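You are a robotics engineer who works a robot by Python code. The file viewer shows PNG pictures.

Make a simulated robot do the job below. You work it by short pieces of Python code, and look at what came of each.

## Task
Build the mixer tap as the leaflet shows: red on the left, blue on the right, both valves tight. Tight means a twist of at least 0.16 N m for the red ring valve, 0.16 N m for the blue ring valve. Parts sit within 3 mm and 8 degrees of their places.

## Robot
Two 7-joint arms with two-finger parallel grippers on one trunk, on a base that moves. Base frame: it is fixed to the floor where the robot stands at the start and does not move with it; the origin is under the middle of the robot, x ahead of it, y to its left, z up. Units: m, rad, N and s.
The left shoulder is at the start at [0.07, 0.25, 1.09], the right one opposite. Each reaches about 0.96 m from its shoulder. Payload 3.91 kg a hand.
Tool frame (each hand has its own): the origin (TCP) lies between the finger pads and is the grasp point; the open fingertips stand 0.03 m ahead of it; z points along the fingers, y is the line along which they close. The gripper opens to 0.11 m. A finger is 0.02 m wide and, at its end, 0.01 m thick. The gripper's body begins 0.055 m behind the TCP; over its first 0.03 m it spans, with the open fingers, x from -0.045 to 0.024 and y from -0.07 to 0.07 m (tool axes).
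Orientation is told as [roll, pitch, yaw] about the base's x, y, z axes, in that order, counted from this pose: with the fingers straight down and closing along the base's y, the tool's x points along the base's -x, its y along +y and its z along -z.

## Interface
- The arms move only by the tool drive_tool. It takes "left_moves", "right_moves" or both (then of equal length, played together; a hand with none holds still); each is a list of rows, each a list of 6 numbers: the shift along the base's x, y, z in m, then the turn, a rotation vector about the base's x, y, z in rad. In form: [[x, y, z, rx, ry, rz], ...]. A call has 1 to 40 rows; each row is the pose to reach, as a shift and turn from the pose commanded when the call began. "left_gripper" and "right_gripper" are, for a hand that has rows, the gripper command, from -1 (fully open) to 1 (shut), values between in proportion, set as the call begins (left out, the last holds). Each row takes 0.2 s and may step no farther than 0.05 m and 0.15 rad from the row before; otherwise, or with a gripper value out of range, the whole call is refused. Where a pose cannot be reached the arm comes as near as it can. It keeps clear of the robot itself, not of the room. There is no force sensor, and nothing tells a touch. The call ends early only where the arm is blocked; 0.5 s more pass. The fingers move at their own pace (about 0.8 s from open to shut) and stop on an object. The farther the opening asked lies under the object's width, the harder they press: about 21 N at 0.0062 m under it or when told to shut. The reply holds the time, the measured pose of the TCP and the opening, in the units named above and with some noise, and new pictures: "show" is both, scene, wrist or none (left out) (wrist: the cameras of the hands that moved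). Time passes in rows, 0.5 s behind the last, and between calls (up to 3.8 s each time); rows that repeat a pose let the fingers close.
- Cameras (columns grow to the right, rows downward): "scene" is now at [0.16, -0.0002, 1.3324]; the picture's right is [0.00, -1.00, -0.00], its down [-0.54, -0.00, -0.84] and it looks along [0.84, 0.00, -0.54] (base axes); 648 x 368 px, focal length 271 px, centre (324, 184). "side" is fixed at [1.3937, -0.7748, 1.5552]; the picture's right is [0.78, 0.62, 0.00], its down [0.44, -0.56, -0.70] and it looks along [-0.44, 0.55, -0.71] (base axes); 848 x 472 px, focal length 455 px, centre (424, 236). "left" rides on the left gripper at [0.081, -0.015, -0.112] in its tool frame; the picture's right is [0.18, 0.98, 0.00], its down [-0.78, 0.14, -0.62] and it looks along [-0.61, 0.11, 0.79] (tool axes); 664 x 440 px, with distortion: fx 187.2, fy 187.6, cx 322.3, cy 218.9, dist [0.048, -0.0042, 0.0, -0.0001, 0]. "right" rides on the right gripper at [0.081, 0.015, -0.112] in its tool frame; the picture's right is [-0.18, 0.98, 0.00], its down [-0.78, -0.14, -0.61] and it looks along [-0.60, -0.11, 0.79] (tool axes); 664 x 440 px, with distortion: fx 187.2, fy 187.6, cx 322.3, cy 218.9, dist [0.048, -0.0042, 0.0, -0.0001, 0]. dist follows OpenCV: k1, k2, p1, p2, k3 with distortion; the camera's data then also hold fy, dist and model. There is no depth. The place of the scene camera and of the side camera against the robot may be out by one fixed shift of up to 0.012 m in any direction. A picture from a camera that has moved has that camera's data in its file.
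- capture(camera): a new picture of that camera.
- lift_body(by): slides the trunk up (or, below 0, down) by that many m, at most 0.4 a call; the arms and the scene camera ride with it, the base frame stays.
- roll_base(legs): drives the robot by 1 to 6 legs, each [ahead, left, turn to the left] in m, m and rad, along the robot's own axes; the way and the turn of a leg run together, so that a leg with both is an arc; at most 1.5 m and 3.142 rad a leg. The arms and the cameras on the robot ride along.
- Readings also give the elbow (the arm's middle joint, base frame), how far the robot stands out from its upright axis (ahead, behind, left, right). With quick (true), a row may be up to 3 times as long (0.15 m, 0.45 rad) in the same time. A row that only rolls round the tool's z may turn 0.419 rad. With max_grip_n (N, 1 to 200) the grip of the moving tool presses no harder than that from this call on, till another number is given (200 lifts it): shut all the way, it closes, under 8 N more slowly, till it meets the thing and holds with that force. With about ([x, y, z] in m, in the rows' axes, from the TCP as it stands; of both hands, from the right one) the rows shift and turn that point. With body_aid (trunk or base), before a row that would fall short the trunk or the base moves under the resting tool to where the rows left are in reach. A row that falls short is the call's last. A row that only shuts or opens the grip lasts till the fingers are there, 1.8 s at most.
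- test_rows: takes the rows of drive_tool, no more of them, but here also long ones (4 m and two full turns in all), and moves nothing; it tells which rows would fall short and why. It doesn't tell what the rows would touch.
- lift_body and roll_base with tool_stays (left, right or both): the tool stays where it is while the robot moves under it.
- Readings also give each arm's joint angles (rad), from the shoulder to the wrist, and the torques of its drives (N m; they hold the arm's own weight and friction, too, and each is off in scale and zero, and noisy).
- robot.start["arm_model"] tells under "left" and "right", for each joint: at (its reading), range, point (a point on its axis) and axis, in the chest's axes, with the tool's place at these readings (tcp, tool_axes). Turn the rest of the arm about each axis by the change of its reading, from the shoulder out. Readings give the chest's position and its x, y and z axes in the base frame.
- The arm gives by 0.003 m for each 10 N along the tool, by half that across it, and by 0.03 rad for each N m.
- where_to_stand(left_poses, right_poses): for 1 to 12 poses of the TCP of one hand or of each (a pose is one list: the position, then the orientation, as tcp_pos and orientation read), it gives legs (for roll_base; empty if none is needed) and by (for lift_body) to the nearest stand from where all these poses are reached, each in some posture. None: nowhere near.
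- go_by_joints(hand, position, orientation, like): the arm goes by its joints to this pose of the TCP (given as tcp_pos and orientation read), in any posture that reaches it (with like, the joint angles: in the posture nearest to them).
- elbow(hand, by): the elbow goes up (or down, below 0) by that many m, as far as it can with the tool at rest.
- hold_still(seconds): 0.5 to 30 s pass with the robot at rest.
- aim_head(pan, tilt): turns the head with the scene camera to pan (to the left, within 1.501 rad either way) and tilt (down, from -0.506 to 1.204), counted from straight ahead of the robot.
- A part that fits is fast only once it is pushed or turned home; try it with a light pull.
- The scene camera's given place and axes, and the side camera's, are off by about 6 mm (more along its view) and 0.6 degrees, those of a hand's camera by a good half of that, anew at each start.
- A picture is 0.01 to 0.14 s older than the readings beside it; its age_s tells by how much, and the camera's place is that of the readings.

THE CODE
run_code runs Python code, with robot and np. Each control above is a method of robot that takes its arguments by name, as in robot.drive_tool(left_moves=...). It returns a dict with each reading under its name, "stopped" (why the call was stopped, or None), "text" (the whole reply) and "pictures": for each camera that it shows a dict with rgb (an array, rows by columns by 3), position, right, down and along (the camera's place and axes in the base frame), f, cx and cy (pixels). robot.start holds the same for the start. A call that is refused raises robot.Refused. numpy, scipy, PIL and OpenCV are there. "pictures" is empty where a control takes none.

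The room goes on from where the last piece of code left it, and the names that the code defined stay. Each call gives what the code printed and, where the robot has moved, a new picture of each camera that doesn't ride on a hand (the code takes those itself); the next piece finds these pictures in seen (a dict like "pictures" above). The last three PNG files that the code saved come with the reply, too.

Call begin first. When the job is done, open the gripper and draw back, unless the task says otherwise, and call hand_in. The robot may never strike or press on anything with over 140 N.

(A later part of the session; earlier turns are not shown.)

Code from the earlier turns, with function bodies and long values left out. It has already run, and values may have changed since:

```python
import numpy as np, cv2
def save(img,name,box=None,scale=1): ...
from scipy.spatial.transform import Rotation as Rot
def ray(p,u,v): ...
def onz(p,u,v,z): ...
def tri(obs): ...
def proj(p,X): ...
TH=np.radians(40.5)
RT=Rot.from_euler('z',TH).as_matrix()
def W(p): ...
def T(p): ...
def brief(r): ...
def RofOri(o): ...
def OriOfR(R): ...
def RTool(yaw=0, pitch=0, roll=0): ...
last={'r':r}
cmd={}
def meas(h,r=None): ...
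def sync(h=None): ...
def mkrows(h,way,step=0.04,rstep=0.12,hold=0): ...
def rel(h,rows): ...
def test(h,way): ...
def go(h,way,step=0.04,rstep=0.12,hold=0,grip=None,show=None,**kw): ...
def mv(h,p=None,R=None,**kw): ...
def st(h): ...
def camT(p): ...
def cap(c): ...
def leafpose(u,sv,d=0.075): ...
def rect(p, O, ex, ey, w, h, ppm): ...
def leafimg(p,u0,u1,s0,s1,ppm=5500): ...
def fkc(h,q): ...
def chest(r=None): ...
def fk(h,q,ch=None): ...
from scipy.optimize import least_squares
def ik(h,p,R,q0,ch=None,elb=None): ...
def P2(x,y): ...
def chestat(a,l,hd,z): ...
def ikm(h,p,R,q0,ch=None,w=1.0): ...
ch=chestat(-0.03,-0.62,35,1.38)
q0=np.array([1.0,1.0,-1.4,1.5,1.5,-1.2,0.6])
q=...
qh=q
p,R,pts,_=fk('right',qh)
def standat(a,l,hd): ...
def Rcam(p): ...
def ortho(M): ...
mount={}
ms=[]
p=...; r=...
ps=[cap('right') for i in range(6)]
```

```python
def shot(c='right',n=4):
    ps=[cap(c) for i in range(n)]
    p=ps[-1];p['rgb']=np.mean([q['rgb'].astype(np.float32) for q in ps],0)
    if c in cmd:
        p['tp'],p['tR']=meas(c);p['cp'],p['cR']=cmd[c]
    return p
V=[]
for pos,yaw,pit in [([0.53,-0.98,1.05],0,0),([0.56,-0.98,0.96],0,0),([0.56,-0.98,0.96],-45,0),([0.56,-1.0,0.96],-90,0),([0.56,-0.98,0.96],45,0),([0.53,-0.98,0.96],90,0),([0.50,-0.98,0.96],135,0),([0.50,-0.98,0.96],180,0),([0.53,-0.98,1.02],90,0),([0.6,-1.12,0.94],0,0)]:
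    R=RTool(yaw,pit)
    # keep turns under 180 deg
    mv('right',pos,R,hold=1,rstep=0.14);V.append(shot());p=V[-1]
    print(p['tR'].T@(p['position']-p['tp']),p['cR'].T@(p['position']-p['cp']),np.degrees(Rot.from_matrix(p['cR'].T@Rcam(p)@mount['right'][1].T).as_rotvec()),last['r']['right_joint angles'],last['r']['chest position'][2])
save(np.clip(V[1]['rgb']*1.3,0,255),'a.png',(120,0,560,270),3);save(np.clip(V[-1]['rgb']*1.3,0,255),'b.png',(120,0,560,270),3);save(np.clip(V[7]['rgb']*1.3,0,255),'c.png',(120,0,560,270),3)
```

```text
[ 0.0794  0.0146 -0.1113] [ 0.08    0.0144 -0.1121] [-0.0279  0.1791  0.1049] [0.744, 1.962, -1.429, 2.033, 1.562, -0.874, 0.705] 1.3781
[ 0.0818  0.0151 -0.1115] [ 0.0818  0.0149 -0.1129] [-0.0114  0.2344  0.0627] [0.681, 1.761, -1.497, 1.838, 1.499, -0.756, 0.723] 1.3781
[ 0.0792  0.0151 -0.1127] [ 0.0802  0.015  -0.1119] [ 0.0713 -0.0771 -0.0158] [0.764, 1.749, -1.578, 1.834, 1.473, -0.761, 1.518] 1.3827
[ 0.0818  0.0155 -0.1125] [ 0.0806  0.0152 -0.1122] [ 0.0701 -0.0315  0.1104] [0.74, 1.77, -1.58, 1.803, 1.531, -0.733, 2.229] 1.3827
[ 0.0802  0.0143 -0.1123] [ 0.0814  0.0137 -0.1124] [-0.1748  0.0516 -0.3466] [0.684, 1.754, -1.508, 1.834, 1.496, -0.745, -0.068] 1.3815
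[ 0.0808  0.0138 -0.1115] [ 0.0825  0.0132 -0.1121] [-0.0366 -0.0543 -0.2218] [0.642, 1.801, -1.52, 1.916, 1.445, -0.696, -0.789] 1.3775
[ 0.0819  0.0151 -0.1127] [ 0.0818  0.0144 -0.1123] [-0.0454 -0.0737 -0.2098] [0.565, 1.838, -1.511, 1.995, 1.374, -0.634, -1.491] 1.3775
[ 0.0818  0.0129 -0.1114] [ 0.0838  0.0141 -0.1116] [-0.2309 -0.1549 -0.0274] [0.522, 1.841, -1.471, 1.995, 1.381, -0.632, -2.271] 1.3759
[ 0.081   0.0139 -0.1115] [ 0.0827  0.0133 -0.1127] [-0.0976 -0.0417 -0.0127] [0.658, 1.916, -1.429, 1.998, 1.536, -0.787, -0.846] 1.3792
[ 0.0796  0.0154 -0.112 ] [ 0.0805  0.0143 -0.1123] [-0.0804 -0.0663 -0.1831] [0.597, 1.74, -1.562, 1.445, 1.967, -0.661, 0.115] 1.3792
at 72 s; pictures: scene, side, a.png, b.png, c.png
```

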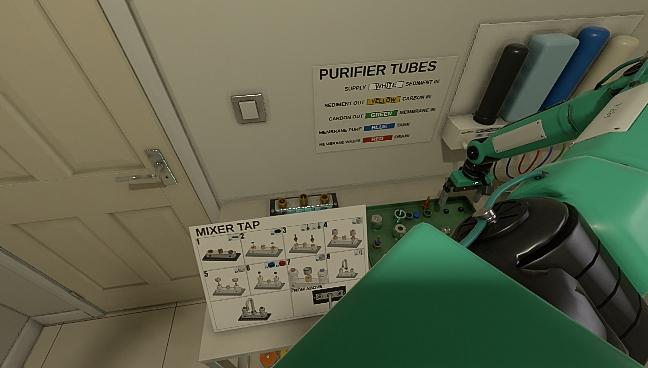

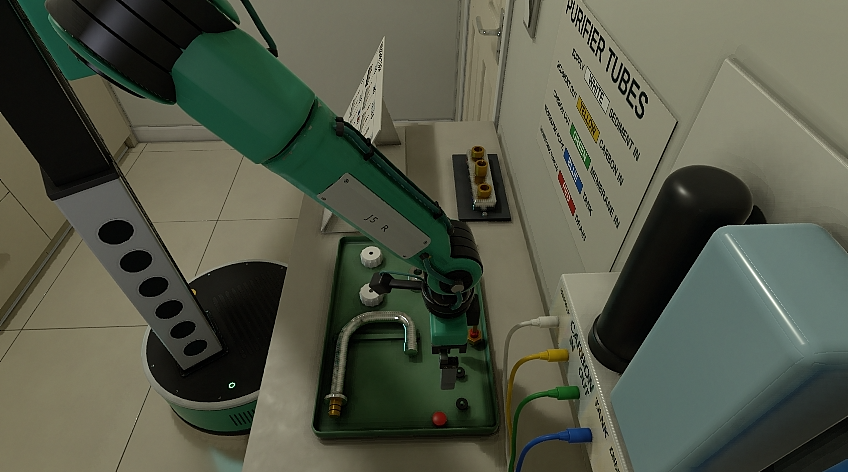

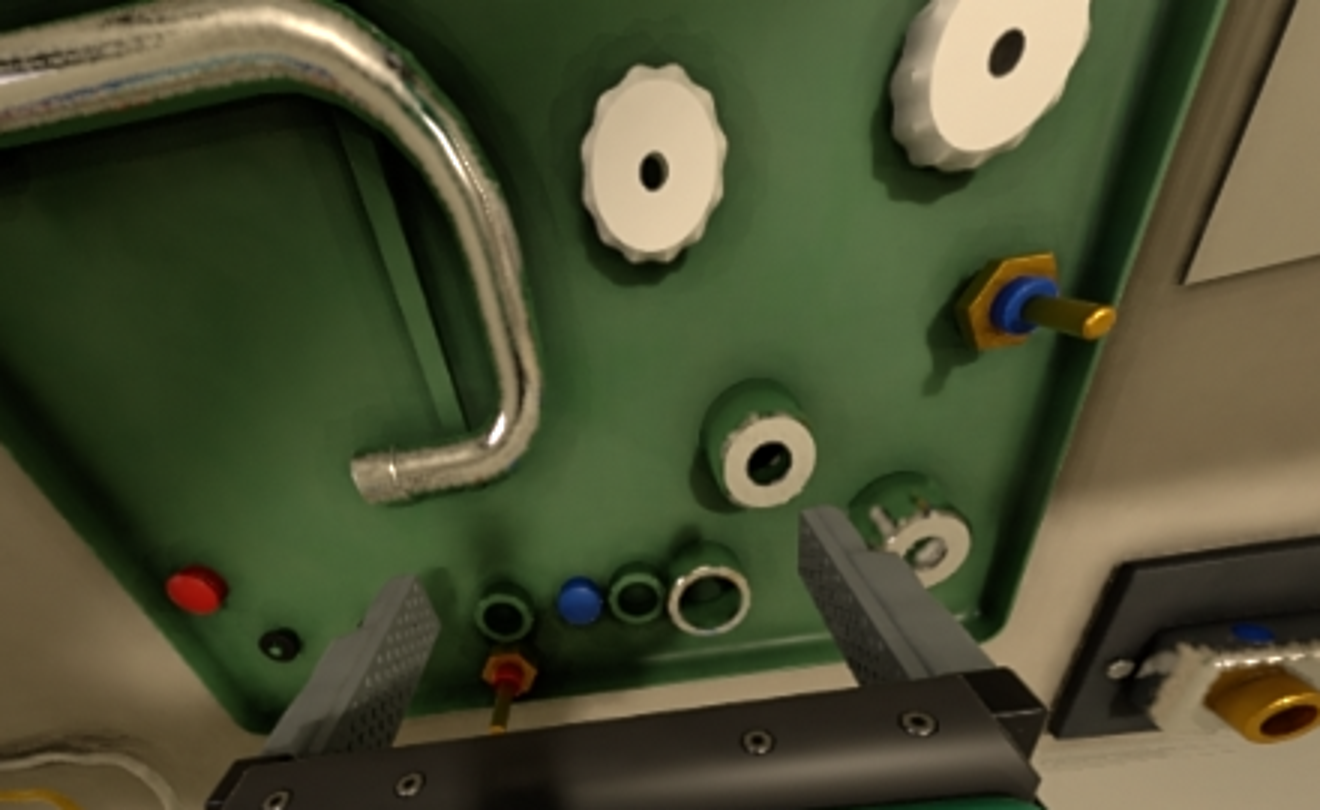

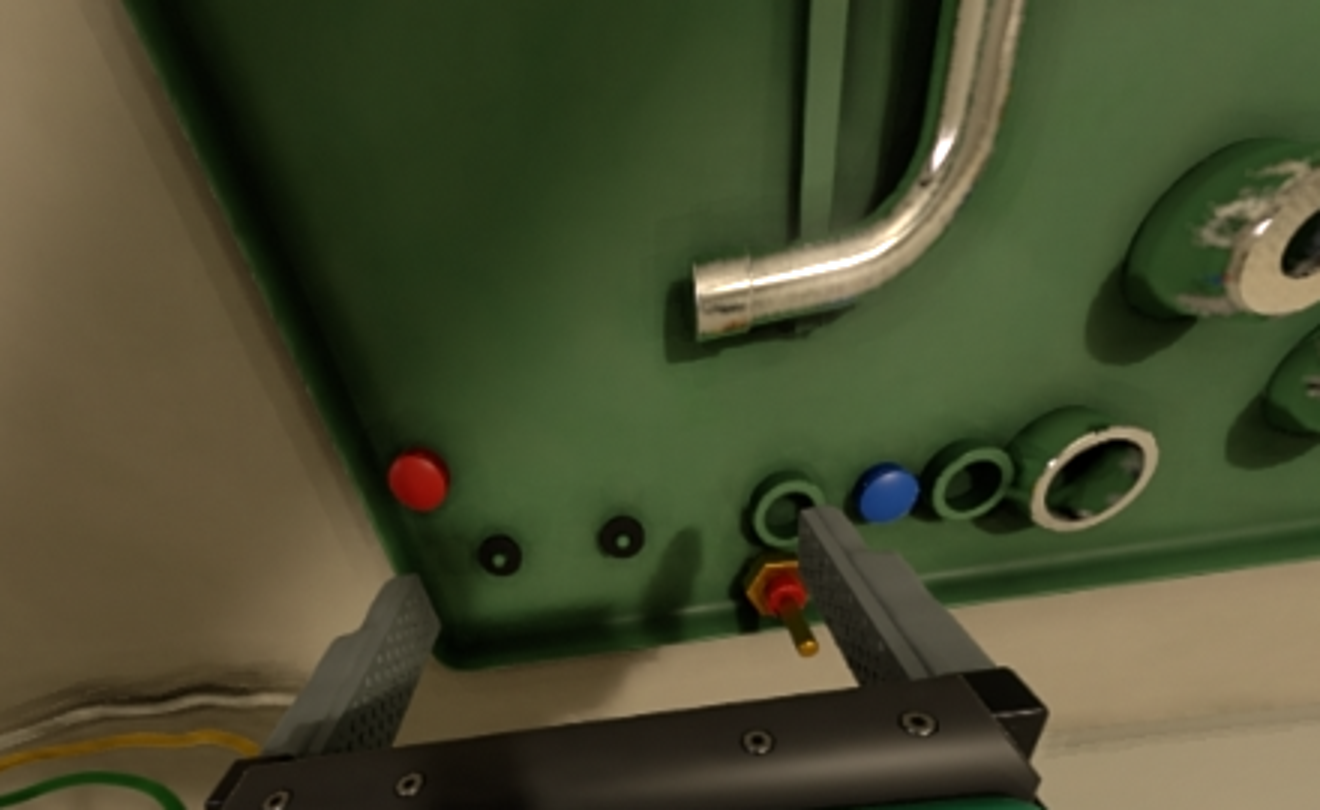

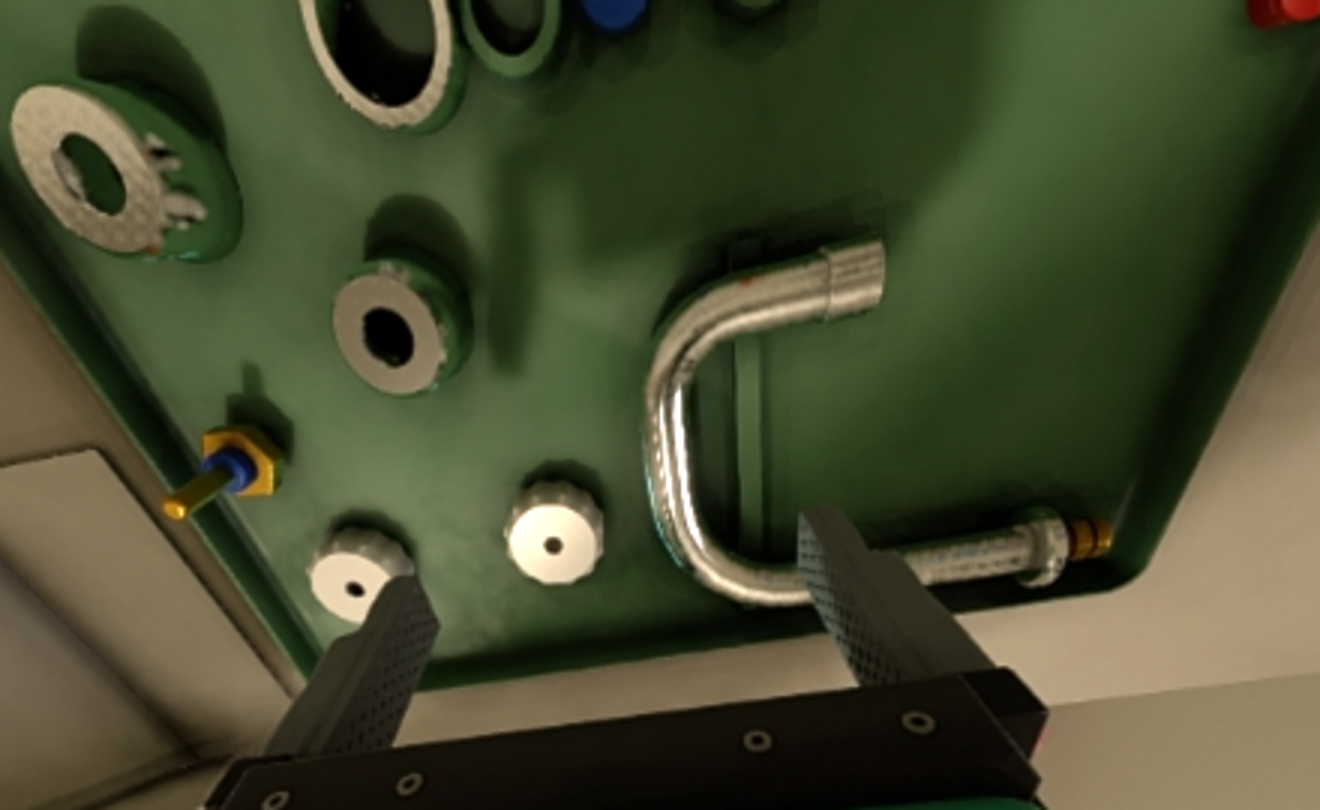

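```python
def px(x,y,x0=120,y0=0,sc=3): return (x0+(x+0.5)/sc-0.5,y0+(y+0.5)/sc-0.5)
F={}
for k,a,b in [('h1',(1007,52),(355,589)),('h2',(654,171),(553,545)),('s2',(768,461),(388,336)),('bv',(1100,321),(175,510)),('s1',(928,548),(88,172))]:
    F[k],e=tri([(V[1],*px(*a)),(V[7],*px(*b))]);print(k,F[k],e)
for k,a,b in [('sl',(709,600),(1094,478)),('g1',(636,597),(972,482)),('g2',(504,617),(787,513)),('bc',(580,603),(888,495)),('rc',(194,592),(417,482)),('w2',(279,646),(500,557))]:
    F[k],e=tri([(V[1],*px(*a)),(V[9],*px(*b))]);print(k,F[k],e)
F['w1']=onz(V[9],*px(621,539),F['w2'][2])
def top(p,c,half=0.03,ppm=4000):
    # top view: image right = -l, image down = -a
    return rect(p,[c[0]+half,c[1]+half,c[2]],[0,-1,0],[-1,0,0],2*half,2*half,ppm)
def bright(im,g=1.4): return np.clip(255*(np.asarray(im,float)/255*g)**0.8,0,255).astype(np.uint8)
def cross(im):
    im=np.ascontiguousarray(im);h,w=im.shape[:2];cv2.drawMarker(im,(w//2,h//2),(255,0,255),cv2.MARKER_CROSS,9,1);return im
keys=['h1','h2','s1','s2','sl','g1','g2','w1','w2','bv']
save(np.vstack([np.hstack([cross(bright(top(p,F[k],0.025,2800))) for p in V]) for k in keys]),'a.png')
```

```text
h1 [ 0.4678 -0.8531  0.8426] [0.00032026897980535877, 0.00032026897980515906]
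h2 [ 0.4724 -0.9498  0.8402] [0.0002983079504421308, 0.00029830795044191147]
s2 [ 0.5627 -0.9173  0.8542] [0.0009926423370508043, 0.0009926423370509381]
bv [ 0.5289 -0.835   0.8856] [1.9334073389035122e-05, 1.9334073389229777e-05]
s1 [ 0.6131 -0.8511  0.8532] [0.0008827642482516206, 0.0008827642482515192]
sl [ 0.6295 -0.9435  0.8426] [0.0007741925800703679, 0.0007741925800702257]
g1 [ 0.6292 -0.9785  0.8297] [0.0005595238811941761, 0.0005595238811944336]
g2 [ 0.6306 -1.0488  0.8267] [0.00032771707419988755, 0.0003277170741997557]
bc [ 0.6307 -1.0079  0.825 ] [0.0007082966450154115, 0.0007082966450154115]
rc [ 0.5913 -1.1988  0.8233] [0.0007892065432745993, 0.0007892065432745768]
w2 [ 0.6294 -1.1749  0.8246] [0.0009172861280004986, 0.0009172861280004369]
at 72 s; pictures: a.png
```

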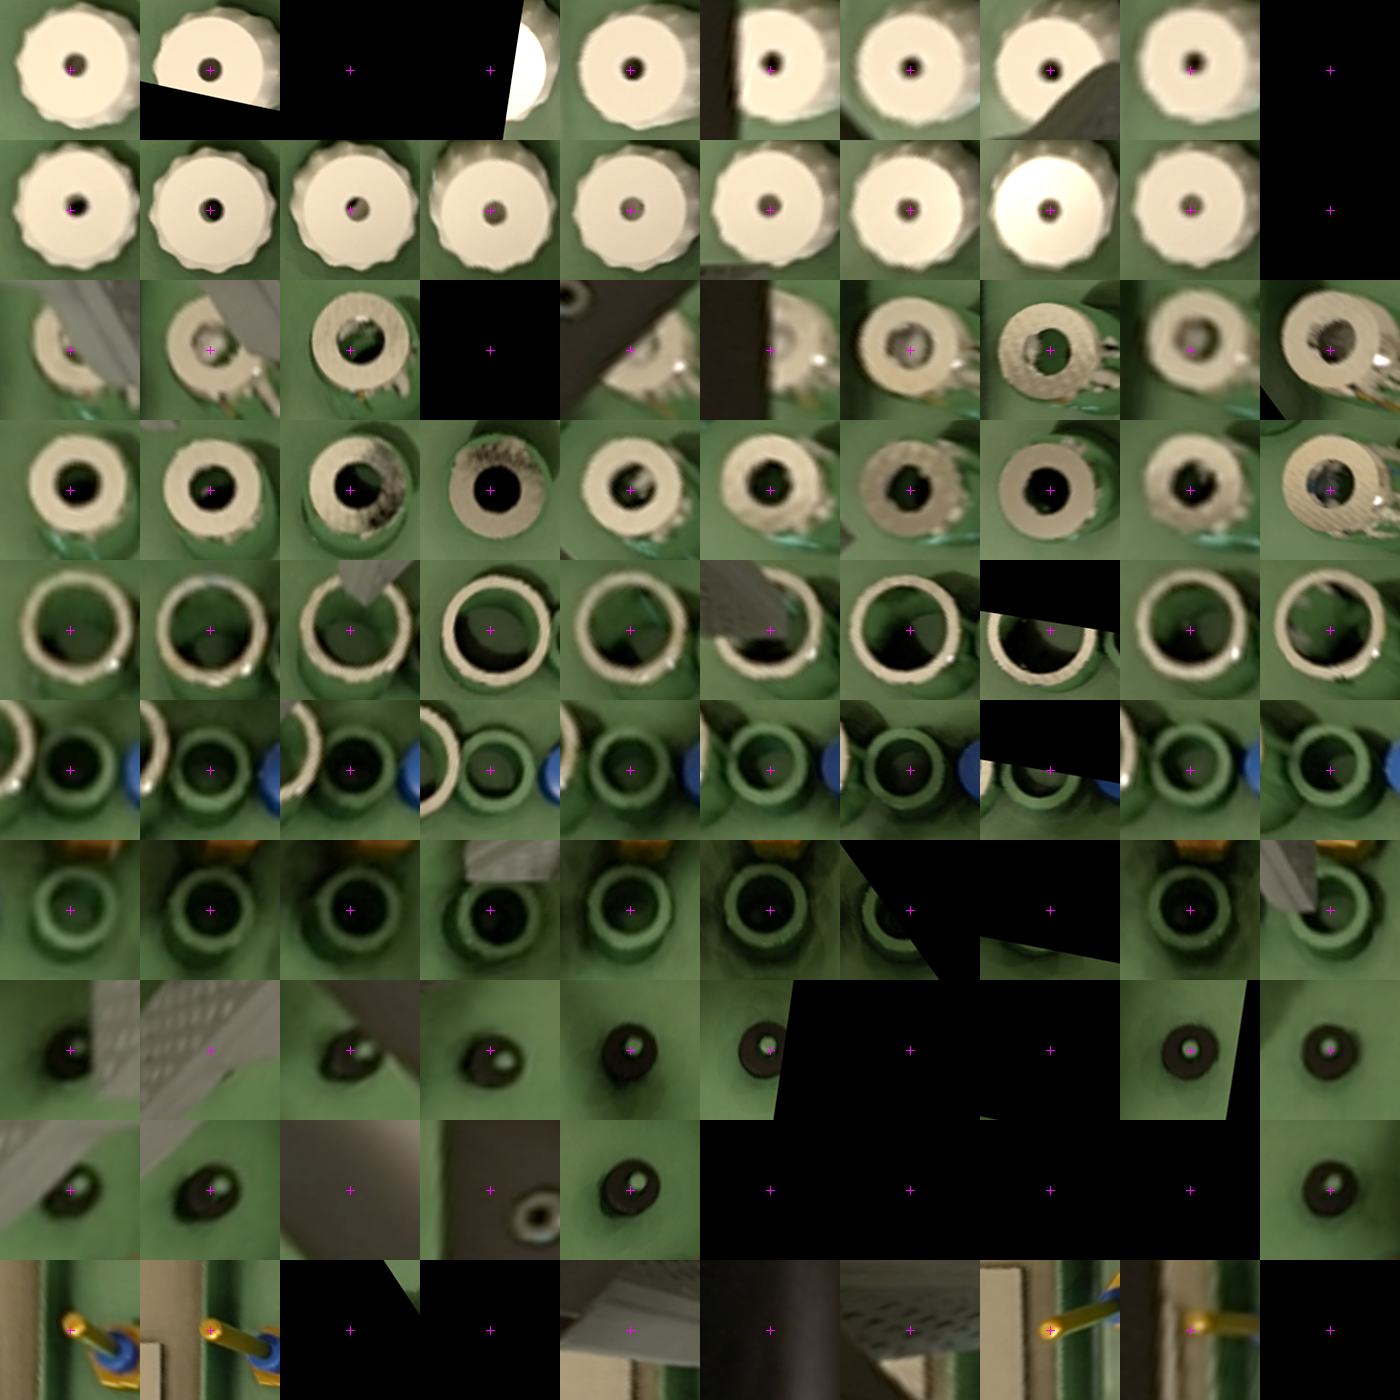

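```python
from scipy.ndimage import map_coordinates, gaussian_filter
from scipy.optimize import minimize
def chan(p,w=(0.33,0.34,0.33)): return np.asarray(p['rgb'],float)@np.array(w)
def samp(p,G,X):
    uv=proj(p,X.reshape(-1,3));return map_coordinates(G,[uv[:,1],uv[:,0]],order=3,prefilter=False,mode='nearest').reshape(X.shape[:-1])
def ringfit(p,c,edges,w=(0.33,0.34,0.33),rng=0.004,dl=0.0007,ang=None,fitr=False):
    G=np.sqrt(np.clip(chan(p,w),0,None)+10);th=np.linspace(0,2*np.pi,72,endpoint=False) if ang is None else np.radians(ang)
    U=np.c_[np.cos(th),np.sin(th),0*th]
    def sc(x):
        cc=np.array([c[0]+x[0],c[1]+x[1],c[2]]);t=0
        for i,(r,pol) in enumerate(edges):
            if fitr and len(x)>2:r=r+x[2+i]
            v=samp(p,G,np.stack([cc+U*(r+dl),cc+U*(r-dl)]));t+=np.mean(np.tanh(pol*(v[0]-v[1])/6))
        return -t
    g=np.arange(-rng,rng+1e-9,0.0007);b=min(((sc([x,y]),x,y) for x in g for y in g))
    x0=np.array(list(b[1:])+([0]*len(edges) if fitr else []))
    o=minimize(lambda x:sc(x/1000),x0*1000,method='Nelder-Mead',options={'xatol':0.01,'fatol':1e-5,'initial_simplex':np.vstack([x0*1000,x0*1000+0.4*np.eye(len(x0))])})
    x=o.x/1000
    return np.array([c[0]+x[0],c[1]+x[1],c[2]]),-o.fun,[e[0]+x[2+i] for i,e in enumerate(edges)] if fitr else None
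ED={'h1':[(0.004,1)],'h2':[(0.004,1)],'s2':[(0.008,1),(0.0168,-1)],'s1':[(0.008,1),(0.0168,-1)],'sl':[(0.0158,1),(0.0198,-1)],'g1':[(0.0102,1),(0.0138,-1)],'g2':[(0.0102,1),(0.0138,-1)]}
use={'h1':[0,1,4,5,6,7,8],'h2':[0,1,2,3,4,5,6,7,8],'s1':[2,6,7,9],'s2':[0,1,3,4,5,6,7,8,9],'sl':[0,1,2,3,4,6,8,9],'g1':[0,1,2,3,4,5,6,8,9],'g2':[0,1,2,4,5,8]}
obs=[]
for k in use:
    rs=[]
    for i in use[k]:
        c,scv,rr=ringfit(V[i],F[k],ED[k],fitr=True);obs.append((k,i,proj(V[i],c)));rs.append(rr)
    print(k,np.median(rs,0)*1000,np.std(rs,0)*1000)
def corr(p,x):
    q=dict(p);Rc=ortho(Rcam(p));q['position']=p['position']+Rc@x[:3];Rn=Rc@Rot.from_rotvec(x[3:6]).as_matrix()
    q['right'],q['down'],q['along']=Rn.T;return q
def BA(V,obs,F0,posefn=lambda p:p):
    ks=sorted(set(o[0] for o in obs))
    def f(x):
        Vs=[corr(posefn(p),x[:6]) for p in V]
        return np.concatenate([proj(Vs[i],x[6+3*ks.index(k):9+3*ks.index(k)])-uv for k,i,uv in obs]+[x[:3]/0.003*0.3,x[3:6]/0.006*0.3])
    o=least_squares(f,np.r_[np.zeros(6),np.concatenate([F0[k] for k in ks])],loss='soft_l1',f_scale=0.5,x_scale=0.001)
    res=o.fun[:-6].reshape(-1,2);cov=np.linalg.inv(o.jac.T@o.jac)*res.var()
    return o.x[:6],{k:o.x[6+3*j:9+3*j] for j,k in enumerate(ks)},res,np.sqrt(np.diag(cov))[:6]
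def viapose(kp,kR):
    def g(p):
        q=dict(p);q['position']=p[kp]+p[kR]@np.array([0.081,0.015,-0.112]);Rn=p[kR]@mount['right'][1];q['right'],q['down'],q['along']=Rn.T;return q
    return g
for nm,fn in [('cam',lambda p:p),('meas',viapose('tp','tR')),('cmd',viapose('cp','cR'))]:
    x,Fn,res,sdv=BA(V,obs,F,fn);print(nm,'rms px',res.std(),x[:3]*1000,np.degrees(x[3:]),sdv*1000)
    print(np.array([res[[o[1]==i for o in obs]].mean(0) for i in range(len(V))]).T.round(2))
    if nm=='cam':print(Fn)
```

```text
h1 [3.4592] [0.3547]
h2 [3.9222] [0.2814]
s1 [ 8.3053 17.4615] [0.0991 0.1028]
s2 [ 8.1147 17.2719] [0.2461 0.0616]
sl [15.1683 19.6729] [0.1811 0.1341]
g1 [10.2784 14.3857] [0.2086 0.2692]
g2 [10.3772 14.6763] [0.1477 0.0831]
cam rms px 0.5925030104708001 [-1.6336 -1.4952 -2.2043] [-0.4603  0.4938  0.0028] [1.0102 4.1285 5.2077 3.8544 4.0667 2.3857]
[[ 0.35 -0.49 -0.36 -0.05 -0.17  0.66 -0.05  0.4   0.43  0.04]
 [-0.94  1.03 -0.35 -0.21  0.51 -0.17 -0.14 -0.3   0.23 -0.07]]
{'g1': array([ 0.6291, -0.9781,  0.8338]), 'g2': array([ 0.6291, -1.0477,  0.8331]), 'h1': array([ 0.467 , -0.8529,  0.8431]), 'h2': array([ 0.4729, -0.9509,  0.8434]), 's1': array([ 0.613 , -0.8549,  0.8588]), 's2': array([ 0.563 , -0.9187,  0.8578]), 'sl': array([ 0.6287, -0.9441,  0.8472])}
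meas rms px 0.4824637667606437 [-1.0002 -2.6713 -2.0316] [-0.5663  0.2151  0.2965] [0.7905 3.4674 4.3595 2.6055 3.1866 2.2857]
[[ 0.31 -0.51 -0.61  0.3  -0.15  0.24  0.4  -0.5   0.16  0.07]
 [-0.09 -0.22  0.58 -0.67  0.83  0.02 -0.11 -0.03  0.03 -0.06]]
cmd rms px 0.6213081434104069 [-0.5715 -1.4725 -1.1351] [-0.1637  0.2102 -0.0241] [0.959  4.0746 5.1482 3.3684 3.7522 2.5279]
[[ 0.35 -0.35 -0.21 -0.09  0.34  0.08  0.13 -0.03 -0.06 -0.02]
 [-0.34 -0.21  0.24  0.05  0.32 -0.21  0.32 -2.2   0.24  0.09]]
at 72 s; pictures: none, as the robot has not moved
```

```python
for pos,yaw,pit,rol in [([0.57,-0.97,0.97],0,-30,0),([0.55,-0.97,0.97],0,22,0),([0.56,-0.97,0.97],0,0,28),([0.56,-1.0,0.97],0,0,-22),([0.56,-0.97,0.94],0,-15,0),([0.58,-0.96,0.93],20,0,0)]:
    R=RTool(yaw,pit,rol)
    t=test('right',[(pos,R)])
    if 'every' not in t: print(t);continue
    mv('right',pos,R,hold=1,rstep=0.14);V.append(shot());st('right')
save(np.vstack([np.hstack([cross(bright(top(p,F[k],0.025,2800))) for p in V[10:]]) for k in keys]),'a.png')
mv('right',[0.58,-0.96,0.93],RTool(0),hold=1);Fo=shot()
mv('right',grip=0.7,hold=4);Fc=shot();st('right')
save(np.vstack([bright(Fo['rgb'][150:270,200:470]),bright(Fc['rgb'][150:270,200:470])]),'b.png',None,5)
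```

```text
right t 73.1 p [ 0.5717 -0.9702  0.9688] err [ 1.6576 -0.2211 -1.2   ] rpy [  0.06 -29.97  -0.05] w 0.1098 
   q [0.878, 1.827, -1.813, 2.037, 0.33, -0.546, 1.71] tau [1.59, 15.02, 5.72, -0.4, -0.24, 0.18, 0.04] elb [ 0.3267 -1.1459  1.4266] chz 1.3763
right t 74.8 p [ 0.5496 -0.9715  0.9699] err [-0.3694 -1.5291 -0.1   ] rpy [ 0.17 22.06  0.24] w 0.1098 
   q [0.663, 1.658, -1.379, 1.67, 1.817, -1.178, 0.49] tau [5.38, 19.28, 7.15, -1.45, 0.12, -0.23, 0.07] elb [ 0.3803 -1.1186  1.3904] chz 1.3763
right t 76.5 p [ 0.561  -0.9703  0.9691] err [ 0.9521 -0.2834 -0.9   ] rpy [27.96 -0.06  0.29] w 0.1098 
   q [0.777, 1.803, -1.677, 1.696, 2.494, -0.621, -0.23] tau [1.29, 18.68, 5.74, -1.99, 0.27, 0.12, 0.01] elb [ 0.3413 -1.14    1.4266] chz 1.3763
right t 78.5 p [ 0.5592 -1.0005  0.9702] err [-0.7841 -0.4941  0.2   ] rpy [-22.17  -0.17   0.29] w 0.1098 
   q [0.499, 1.698, -1.283, 1.897, 1.133, -1.117, 1.047] tau [4.46, 19.97, 6.64, -1.2, -0.03, -0.18, -0.02] elb [ 0.3785 -1.1247  1.4069] chz 1.378
right t 79.9 p [ 0.5607 -0.9699  0.9394] err [ 0.7129  0.0524 -0.6   ] rpy [ -0.11 -14.84   0.01] w 0.1098 
   q [0.478, 1.761, -1.442, 1.936, 0.899, -0.501, 1.292] tau [3.25, 20.43, 5.56, -1.09, -0.1, 0.14, 0.02] elb [ 0.3591 -1.1249  1.4279] chz 1.378
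right t 81.4 p [ 0.5795 -0.9612  0.9301] err [-0.473  -1.1611  0.1   ] rpy [-0.    0.23 20.  ] w 0.1098 
   q [0.443, 1.662, -1.274, 1.759, 1.485, -0.742, 0.407] tau [5.45, 22.14, 6.67, -1.63, 0.07, 0.06, 0.01] elb [ 0.3824 -1.1166  1.3967] chz 1.378
right t 84.0 p [ 0.5793 -0.9612  0.9303] err [-0.679  -1.2483  0.3   ] rpy [-0.23  0.06  0.01] w 0.0168 
   q [0.438, 1.663, -1.271, 1.763, 1.478, -0.74, 0.763] tau [5.13, 21.34, 6.58, -1.36, 0.03, 0.15, 0.01] elb [ 0.3824 -1.1166  1.3967] chz 1.378
at 84 s; pictures: scene, side, a.png, b.png
```

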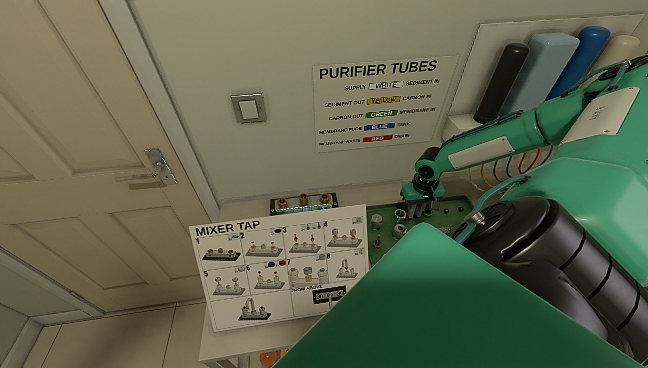

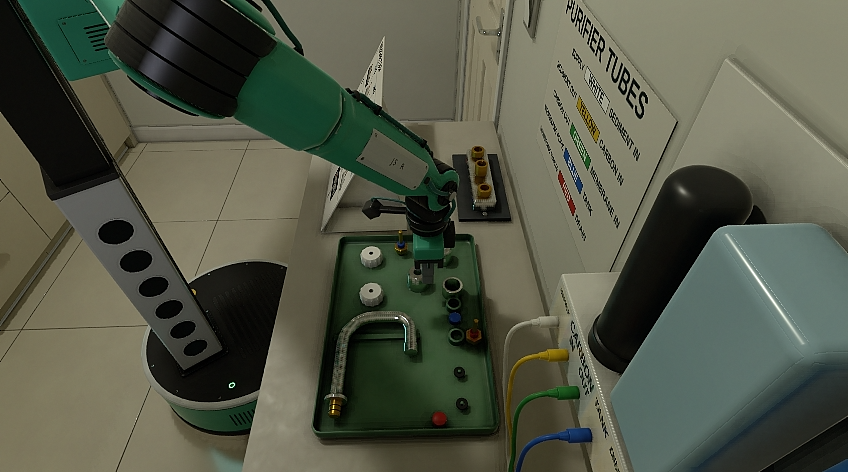

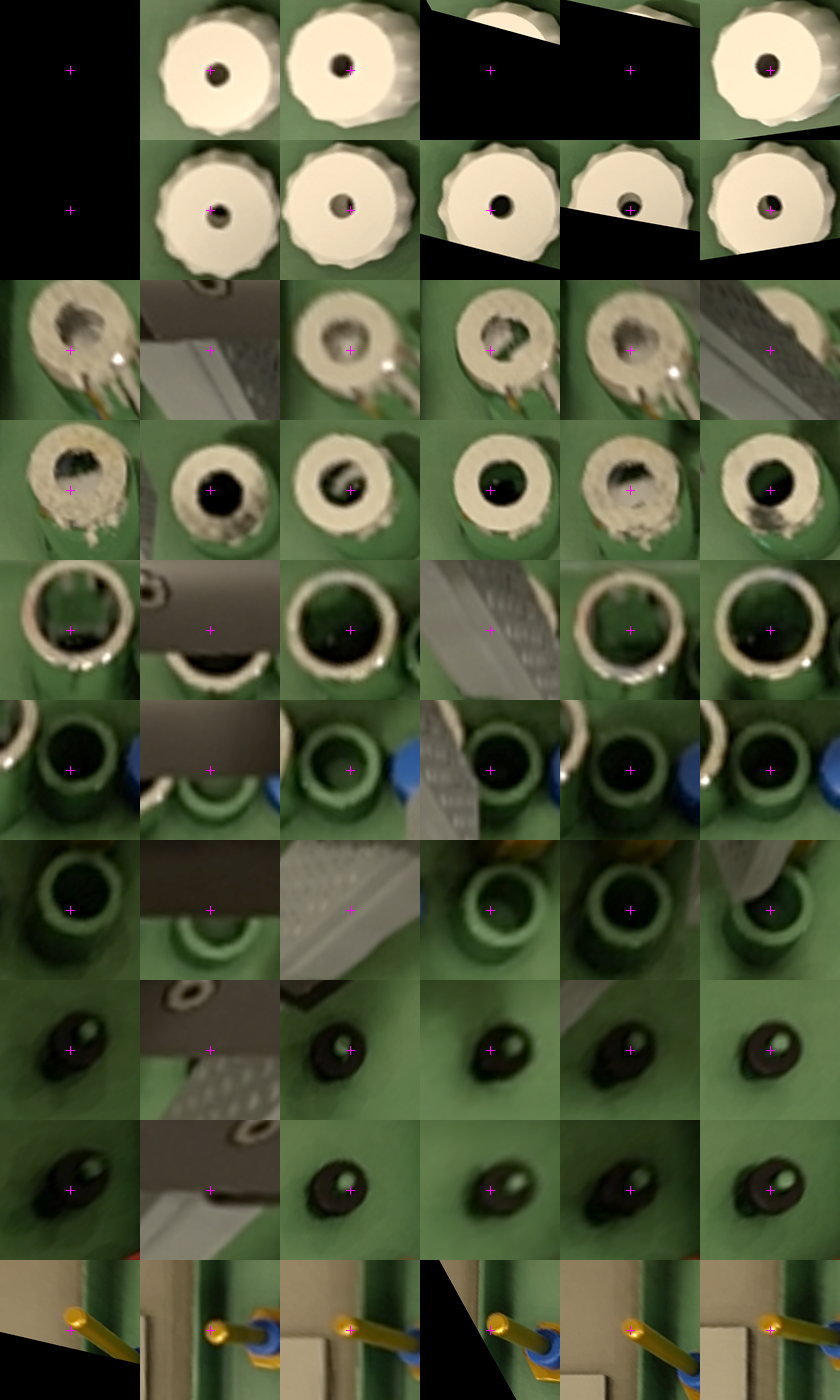

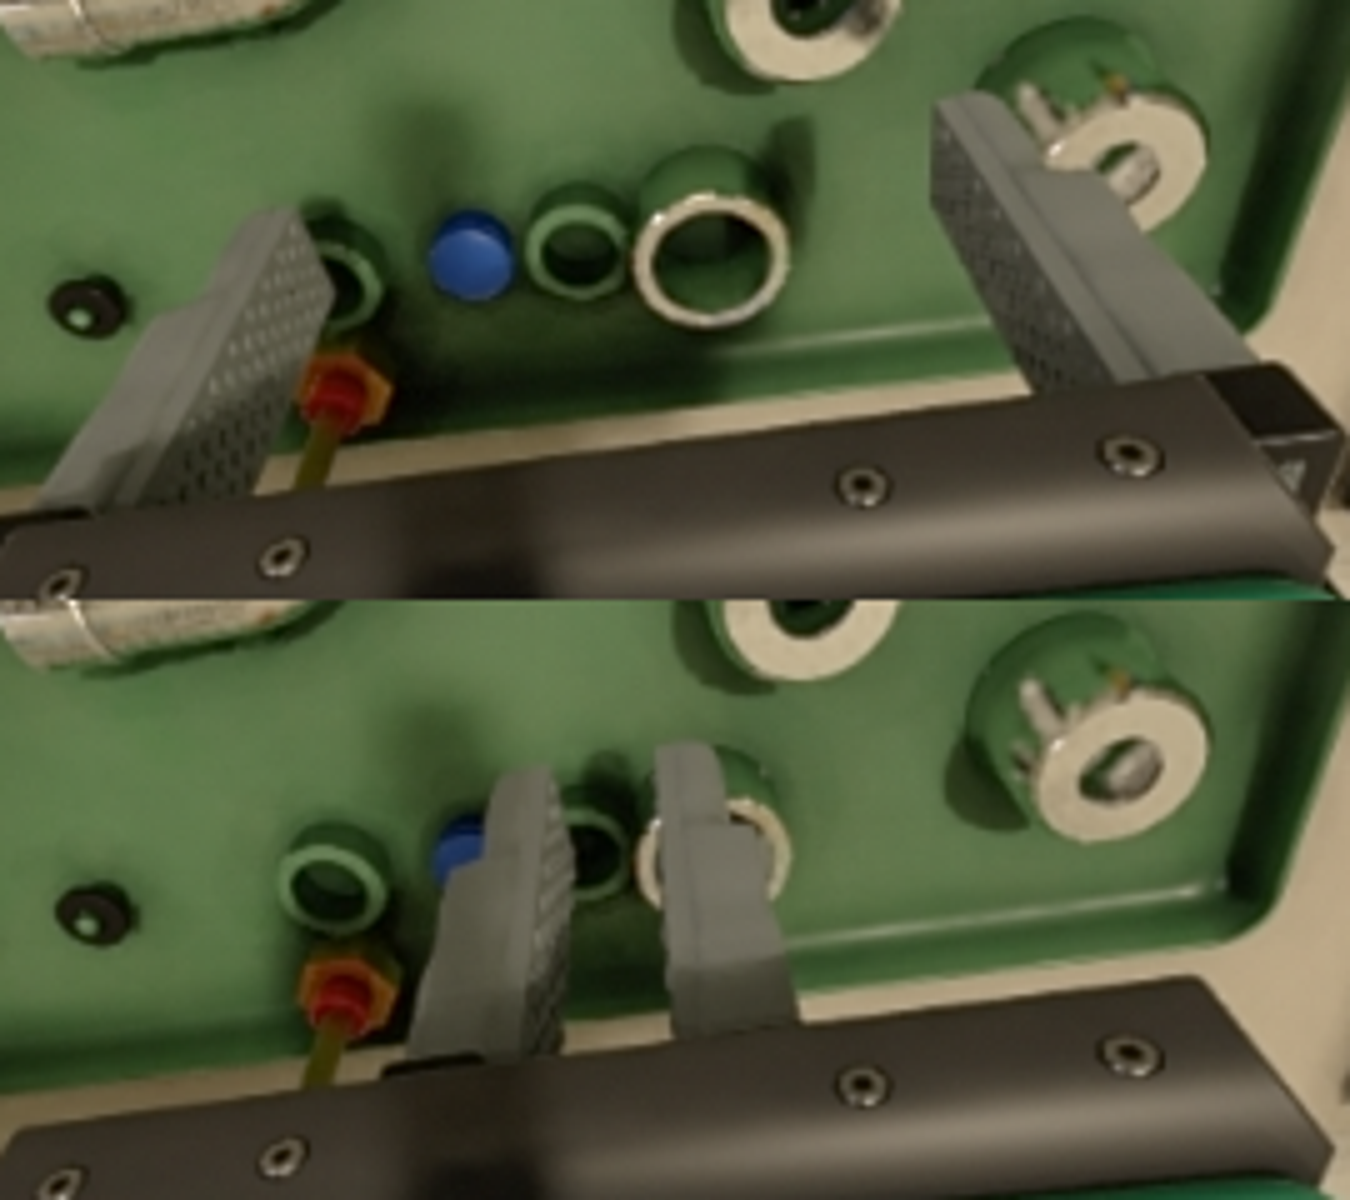

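```python
x,Fn,res,sdv=BA(V,obs,F);F.update(Fn)
ED={'h1':[(0.0039,1)],'h2':[(0.0039,1)],'s2':[(0.0081,1),(0.0171,-1)],'s1':[(0.0081,1),(0.0171,-1)],'sl':[(0.0151,1),(0.0195,-1)],'g1':[(0.0102,1),(0.0143,-1)],'g2':[(0.0102,1),(0.0143,-1)]}
use2={'h1':[11,12,15],'h2':[11,12,13,15],'s1':[10,12,13,14],'s2':[11,12,13,15],'sl':[10,12,14,15],'g1':[10,12,14,15],'g2':[10,13,14]}
obs=[]
for k in use:
    for i in use[k]+use2[k]:
        pc=corr(V[i],x);c,scv,rr=ringfit(pc,F[k],ED[k],rng=0.0028,fitr=True);obs.append((k,i,proj(pc,c)))
NOM=np.array([0.081,0.015,-0.112])
def toolposes(p,h='right'):
    Rt=ortho(Rcam(p))@mount[h][1].T
    return [(p['position']-Rt@NOM*(np.array([1,1,1]) if h=='right' else 1),Rt),(p['tp'],p['tR']),(p['cp'],p['cR'])]
def meanpose(ps,w):
    w=np.array(w,float)/sum(w);return sum(a*p[0] for a,p in zip(w,ps)),ortho(sum(a*p[1] for a,p in zip(w,ps)))
def withpose(p,tp,tR,mt):
    q=dict(p);q['position']=tp+tR@mt[0];q['right'],q['down'],q['along']=(tR@mt[1]).T;q['P']=tp;q['R']=tR;return q
def BA2(V,obs,F0,tips=None):
    ks=sorted(set(o[0] for o in obs));n=len(V);base=[meanpose(toolposes(p),[1,1,0.6]) for p in V]
    def unpack(x):
        mt=(NOM+x[:3],Rot.from_rotvec(x[3:6]).as_matrix()@mount['right'][1])
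        d=x[6+3*len(ks):].reshape(n,6)
        return mt,[withpose(V[i],base[i][0]+d[i,:3],Rot.from_rotvec(d[i,3:]).as_matrix()@base[i][1],mt) for i in range(n)],d
    def f(x):
        mt,Vs,d=unpack(x)
        e=[(proj(Vs[i],x[6+3*ks.index(k):9+3*ks.index(k)])-uv)/0.2 for k,i,uv in obs]+[x[:3]/0.003,x[3:6]/0.006,(d[:,:3]/0.0004).ravel(),(d[:,3:]/0.0012).ravel()]
        if tips:
            pc=withpose(V[0],np.zeros(3),np.eye(3),mt);e+=[(proj(pc,X)-uv)/0.6 for X,uv in tips]
        return np.concatenate(e)
    o=least_squares(f,np.r_[np.zeros(6),np.concatenate([F0[k] for k in ks]),np.zeros(6*n)],loss='soft_l1',f_scale=2,x_scale=0.001)
    mt,Vs,d=unpack(o.x);cov=np.linalg.inv(o.jac.T@o.jac)
    print('rms px',o.fun[:2*len(obs)].std()*0.2,'mount',o.x[:3]*1000,np.degrees(o.x[3:6]),'sd',np.sqrt(np.diag(cov))[:6]*1000)
    return mt,Vs,{k:o.x[6+3*j:9+3*j] for j,k in enumerate(ks)}
mt,Vs,Fn=BA2(V,obs,F);print(Fn)
for j,nm in enumerate(['cam','meas','cmd']):
    e=np.array([toolposes(p)[j][0]-q['P'] for p,q in zip(V,Vs)])*1000;er=np.array([Rot.from_matrix(toolposes(p)[j][1]@q['R'].T).as_rotvec() for p,q in zip(V,Vs)])*1000
    print(nm,e.mean(0),e.std(0),er.mean(0),er.std(0))
tips=[((0.01,-0.055,0.03),px(295,210,200,150,5)),((-0.01,-0.055,0.03),px(335,290,200,150,5)),((0.01,0.055,0.03),px(933,100,200,150,5)),((-0.01,0.055,0.03),px(932,203,200,150,5)),((0.01,-0.0084,0.03),px(548,168,200,150,5)),((0.01,0.0084,0.03),px(656,146,200,150,5))]
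tips=[(np.array(a),np.array(b)) for a,b in tips]
pc=withpose(V[0],np.zeros(3),np.eye(3),mt)
for X,uv in tips: print(X,uv,proj(pc,X),onz(pc,*uv,0.03)*1000)
```

```text
rms px 0.11388996303760245 mount [ 2.5952  0.5525 -5.5438] [-0.0538 -0.444  -0.0083] sd [0.4177 0.3656 0.6103 1.2434 1.4109 2.0805]
{'g1': array([ 0.6291, -0.9781,  0.8375]), 'g2': array([ 0.6282, -1.0479,  0.8376]), 'h1': array([ 0.4681, -0.853 ,  0.8482]), 'h2': array([ 0.4724, -0.9502,  0.8472]), 's1': array([ 0.614 , -0.8541,  0.8615]), 's2': array([ 0.5631, -0.9182,  0.8613]), 'sl': array([ 0.6291, -0.9439,  0.8505])}
cam [ 0.4517 -0.1759 -0.0315] [0.5809 0.8279 0.5335] [0.2817 0.6804 0.7273] [0.9457 0.7892 2.2659]
meas [-0.3093 -0.1442  0.0317] [0.3906 0.5707 0.4983] [-0.26    0.0366  0.6702] [0.7248 1.043  2.3159]
cmd [-0.2465  0.511  -0.0308] [0.6572 0.3477 0.3922] [-0.1767 -1.1996 -0.9339] [1.5519 1.5501 3.0237]
[ 0.01  -0.055  0.03 ] [258.6 191.6] [259.1333 190.4041] [  8.9285 -55.9397  30.    ]
[-0.01  -0.055  0.03 ] [266.6 207.6] [267.2653 208.4543] [ -8.9382 -55.263   30.    ]
[0.01  0.055 0.03 ] [386.2 169.6] [384.9117 169.4676] [ 9.6845 56.0429 30.    ]
[-0.01   0.055  0.03 ] [386.  190.2] [384.2152 190.4142] [-10.069  56.548  30.   ]
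[ 0.01   -0.0084  0.03  ] [309.2 183.2] [310.1402 182.1152] [ 9.1281 -9.4362 30.    ]
[0.01   0.0084 0.03  ] [330.8 178.8] [329.2227 178.9432] [ 9.8886  9.7541 30.    ]
at 84 s; pictures: none, as the robot has not moved
```

```python
F.update(Fn);V=Vs;MT={'right':mt}
def shot(c='right',n=4):
    ps=[cap(c) for i in range(n)]
    p=ps[-1];p['rgb']=np.mean([q['rgb'].astype(np.float32) for q in ps],0)
    if c in cmd:
        p['tp'],p['tR']=meas(c);p['cp'],p['cR']=cmd[c]
        if c in MT:
            tps=toolposes(p,c);P,_=meanpose(tps,[0.7,1,0.7]);_,R=meanpose(tps,[1,1,0.3]);p['raw']=dict(p)
            p=withpose(p,P,R,MT[c])
    return p
def clear(h='right'):
    p,R,pts,_=fk(h,last['r'][h+'_joint angles'])
    arm=np.vstack([np.linspace(pts[1],pts[3],20),np.linspace(pts[3],pts[5],20)])
    edge=np.linspace([0.498,-0.3435,1.09],[0.498,-0.76,1.09],40)
    return np.linalg.norm(arm[:,None]-edge[None],axis=2).min()
go('right',[([0.66,-0.9,1.05],None),([0.69,-0.68,1.05],None)],grip=-0.2,hold=1);st('right');print(clear())
B=[shot()]
save(bright(B[0]['rgb'],1.1),'a.png',None,2)
```

```text
right t 86.7 p [ 0.6875 -0.6807  1.0531] err [-2.46   -0.7173  3.1   ] rpy [-0.23  0.   -0.05] w 0.0658 
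   q [0.892, 1.124, -1.011, 1.639, 1.29, -1.525, 1.047] tau [17.09, 11.37, 9.53, 0.68, 0.08, 0.24, -0.03] elb [ 0.4806 -0.9928  1.2682] chz 1.3766
0.20018109514616558
at 87 s; pictures: scene, side, a.png
```

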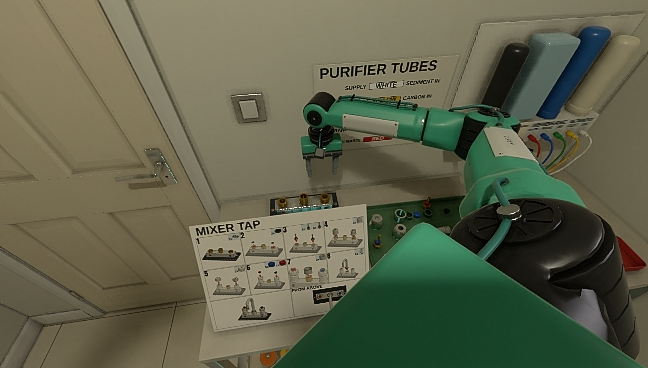

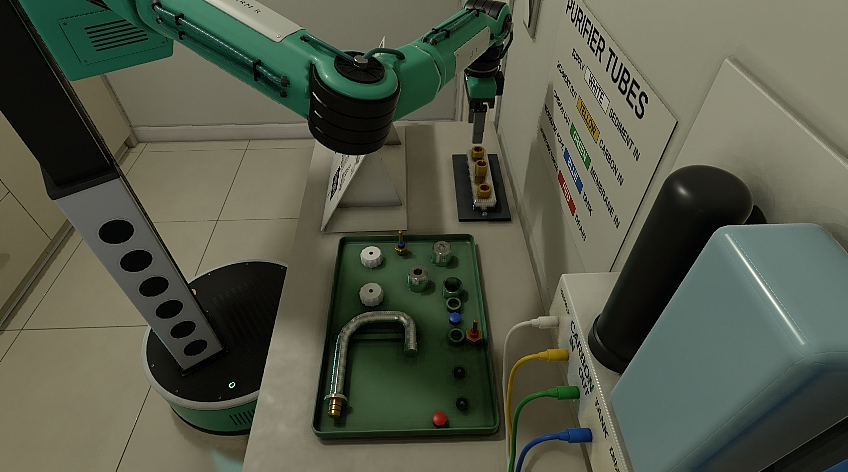

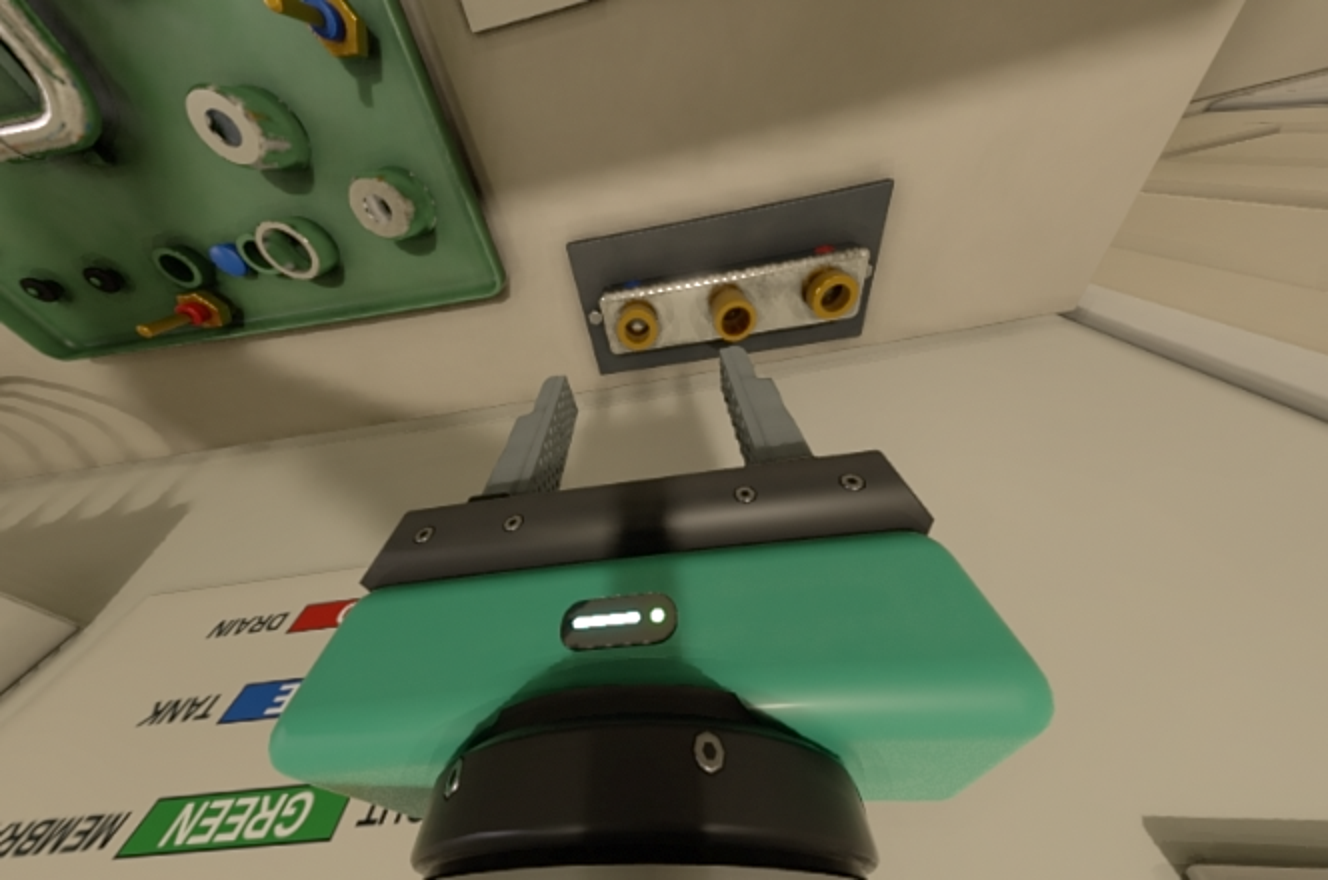

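```python
def p2(x,y): return ((x+0.5)/2-0.5,(y+0.5)/2-0.5)
for a in [(1060,314),(660,385),(100,467)]: print('wall foot',onz(B[0],*p2(*a),0.815))
for k,a in [('blue',(637,329)),('mid',(735,319)),('red',(832,293))]: print(k,onz(B[0],*p2(*a),0.875))
for pos,yaw in [([0.715,-0.67,0.95],0),([0.715,-0.6,0.95],0),([0.72,-0.52,0.95],0),([0.70,-0.55,0.96],55),([0.70,-0.63,0.96],-55)]:
    t=test('right',[(pos,RTool(yaw))])
    if 'every' not in t: print(t);continue
    mv('right',pos,RTool(yaw),hold=2,rstep=0.14,step=0.03,grip=-0.6);B.append(shot());st('right');print(clear())
save(np.vstack([bright(p['rgb'][60:240,180:500],1.1) for p in B[1:4]]),'a.png',None,3)
save(np.vstack([bright(p['rgb'][40:270,180:500],1.1) for p in B[4:]]),'b.png',None,3)
```

```text
wall foot [ 0.807  -0.3142  0.815 ]
wall foot [ 0.8124 -0.6863  0.815 ]
wall foot [ 0.8087 -1.3645  0.815 ]
blue [ 0.7226 -0.693   0.875 ]
mid [ 0.7288 -0.6145  0.875 ]
red [ 0.7225 -0.5423  0.875 ]
right t 88.2 p [ 0.7149 -0.6696  0.9506] err [-0.103   0.3729  0.6   ] rpy [-0.17 -0.17  0.07] w 0.0877 
   q [0.808, 0.993, -1.045, 1.41, 1.199, -1.372, 0.955] tau [18.9, 11.79, 8.75, 1.2, 0.03, 0.14, -0.02] elb [ 0.4875 -0.9541  1.2233] chz 1.3772
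0.14815512331908404
right t 89.5 p [ 0.7152 -0.6007  0.9507] err [ 0.2199 -0.7294  0.7   ] rpy [-0.17 -0.17  0.07] w 0.0877 
   q [0.869, 0.848, -1.058, 1.337, 1.145, -1.426, 1.009] tau [20.5, 9.25, 8.71, 1.67, 0.02, 0.25, -0.04] elb [ 0.499  -0.8992  1.2034] chz 1.3772
0.12644813763033647
right t 91.2 p [ 0.7199 -0.5211  0.9514] err [-0.1267 -1.0641  1.4   ] rpy [-0.17 -0.17  0.07] w 0.0877 
   q [0.955, 0.672, -1.098, 1.185, 1.108, -1.447, 1.031] tau [24.57, 6.46, 8.23, 2.09, 0.11, 0.2, -0.02] elb [ 0.5101 -0.8289  1.199 ] chz 1.3769
0.11110368024590295
right t 93.1 p [ 0.7004 -0.5497  0.9589] err [ 0.4218  0.31   -1.1   ] rpy [-0.34  0.   54.95] w 0.0877 
   q [0.967, 0.787, -1.182, 1.335, 1.173, -1.415, 0.141] tau [22.97, 7.23, 8.75, 1.53, 0.01, 0.06, 0.06] elb [ 0.5124 -0.867   1.2131] chz 1.3781
0.13090085242683752
right t 96.4 p [ 0.6994 -0.6325  0.9602] err [-0.5816 -2.4726  0.2   ] rpy [  0.11  -0.29 -55.11] w 0.0877 
   q [0.771, 0.916, -0.949, 1.447, 1.122, -1.457, 1.972] tau [19.74, 11.24, 8.45, 2.15, 0.0, 0.19, -0.02] elb [ 0.4847 -0.9333  1.2027] chz 1.3776
0.12875247682357013
at 96 s; pictures: scene, side, a.png, b.png
```

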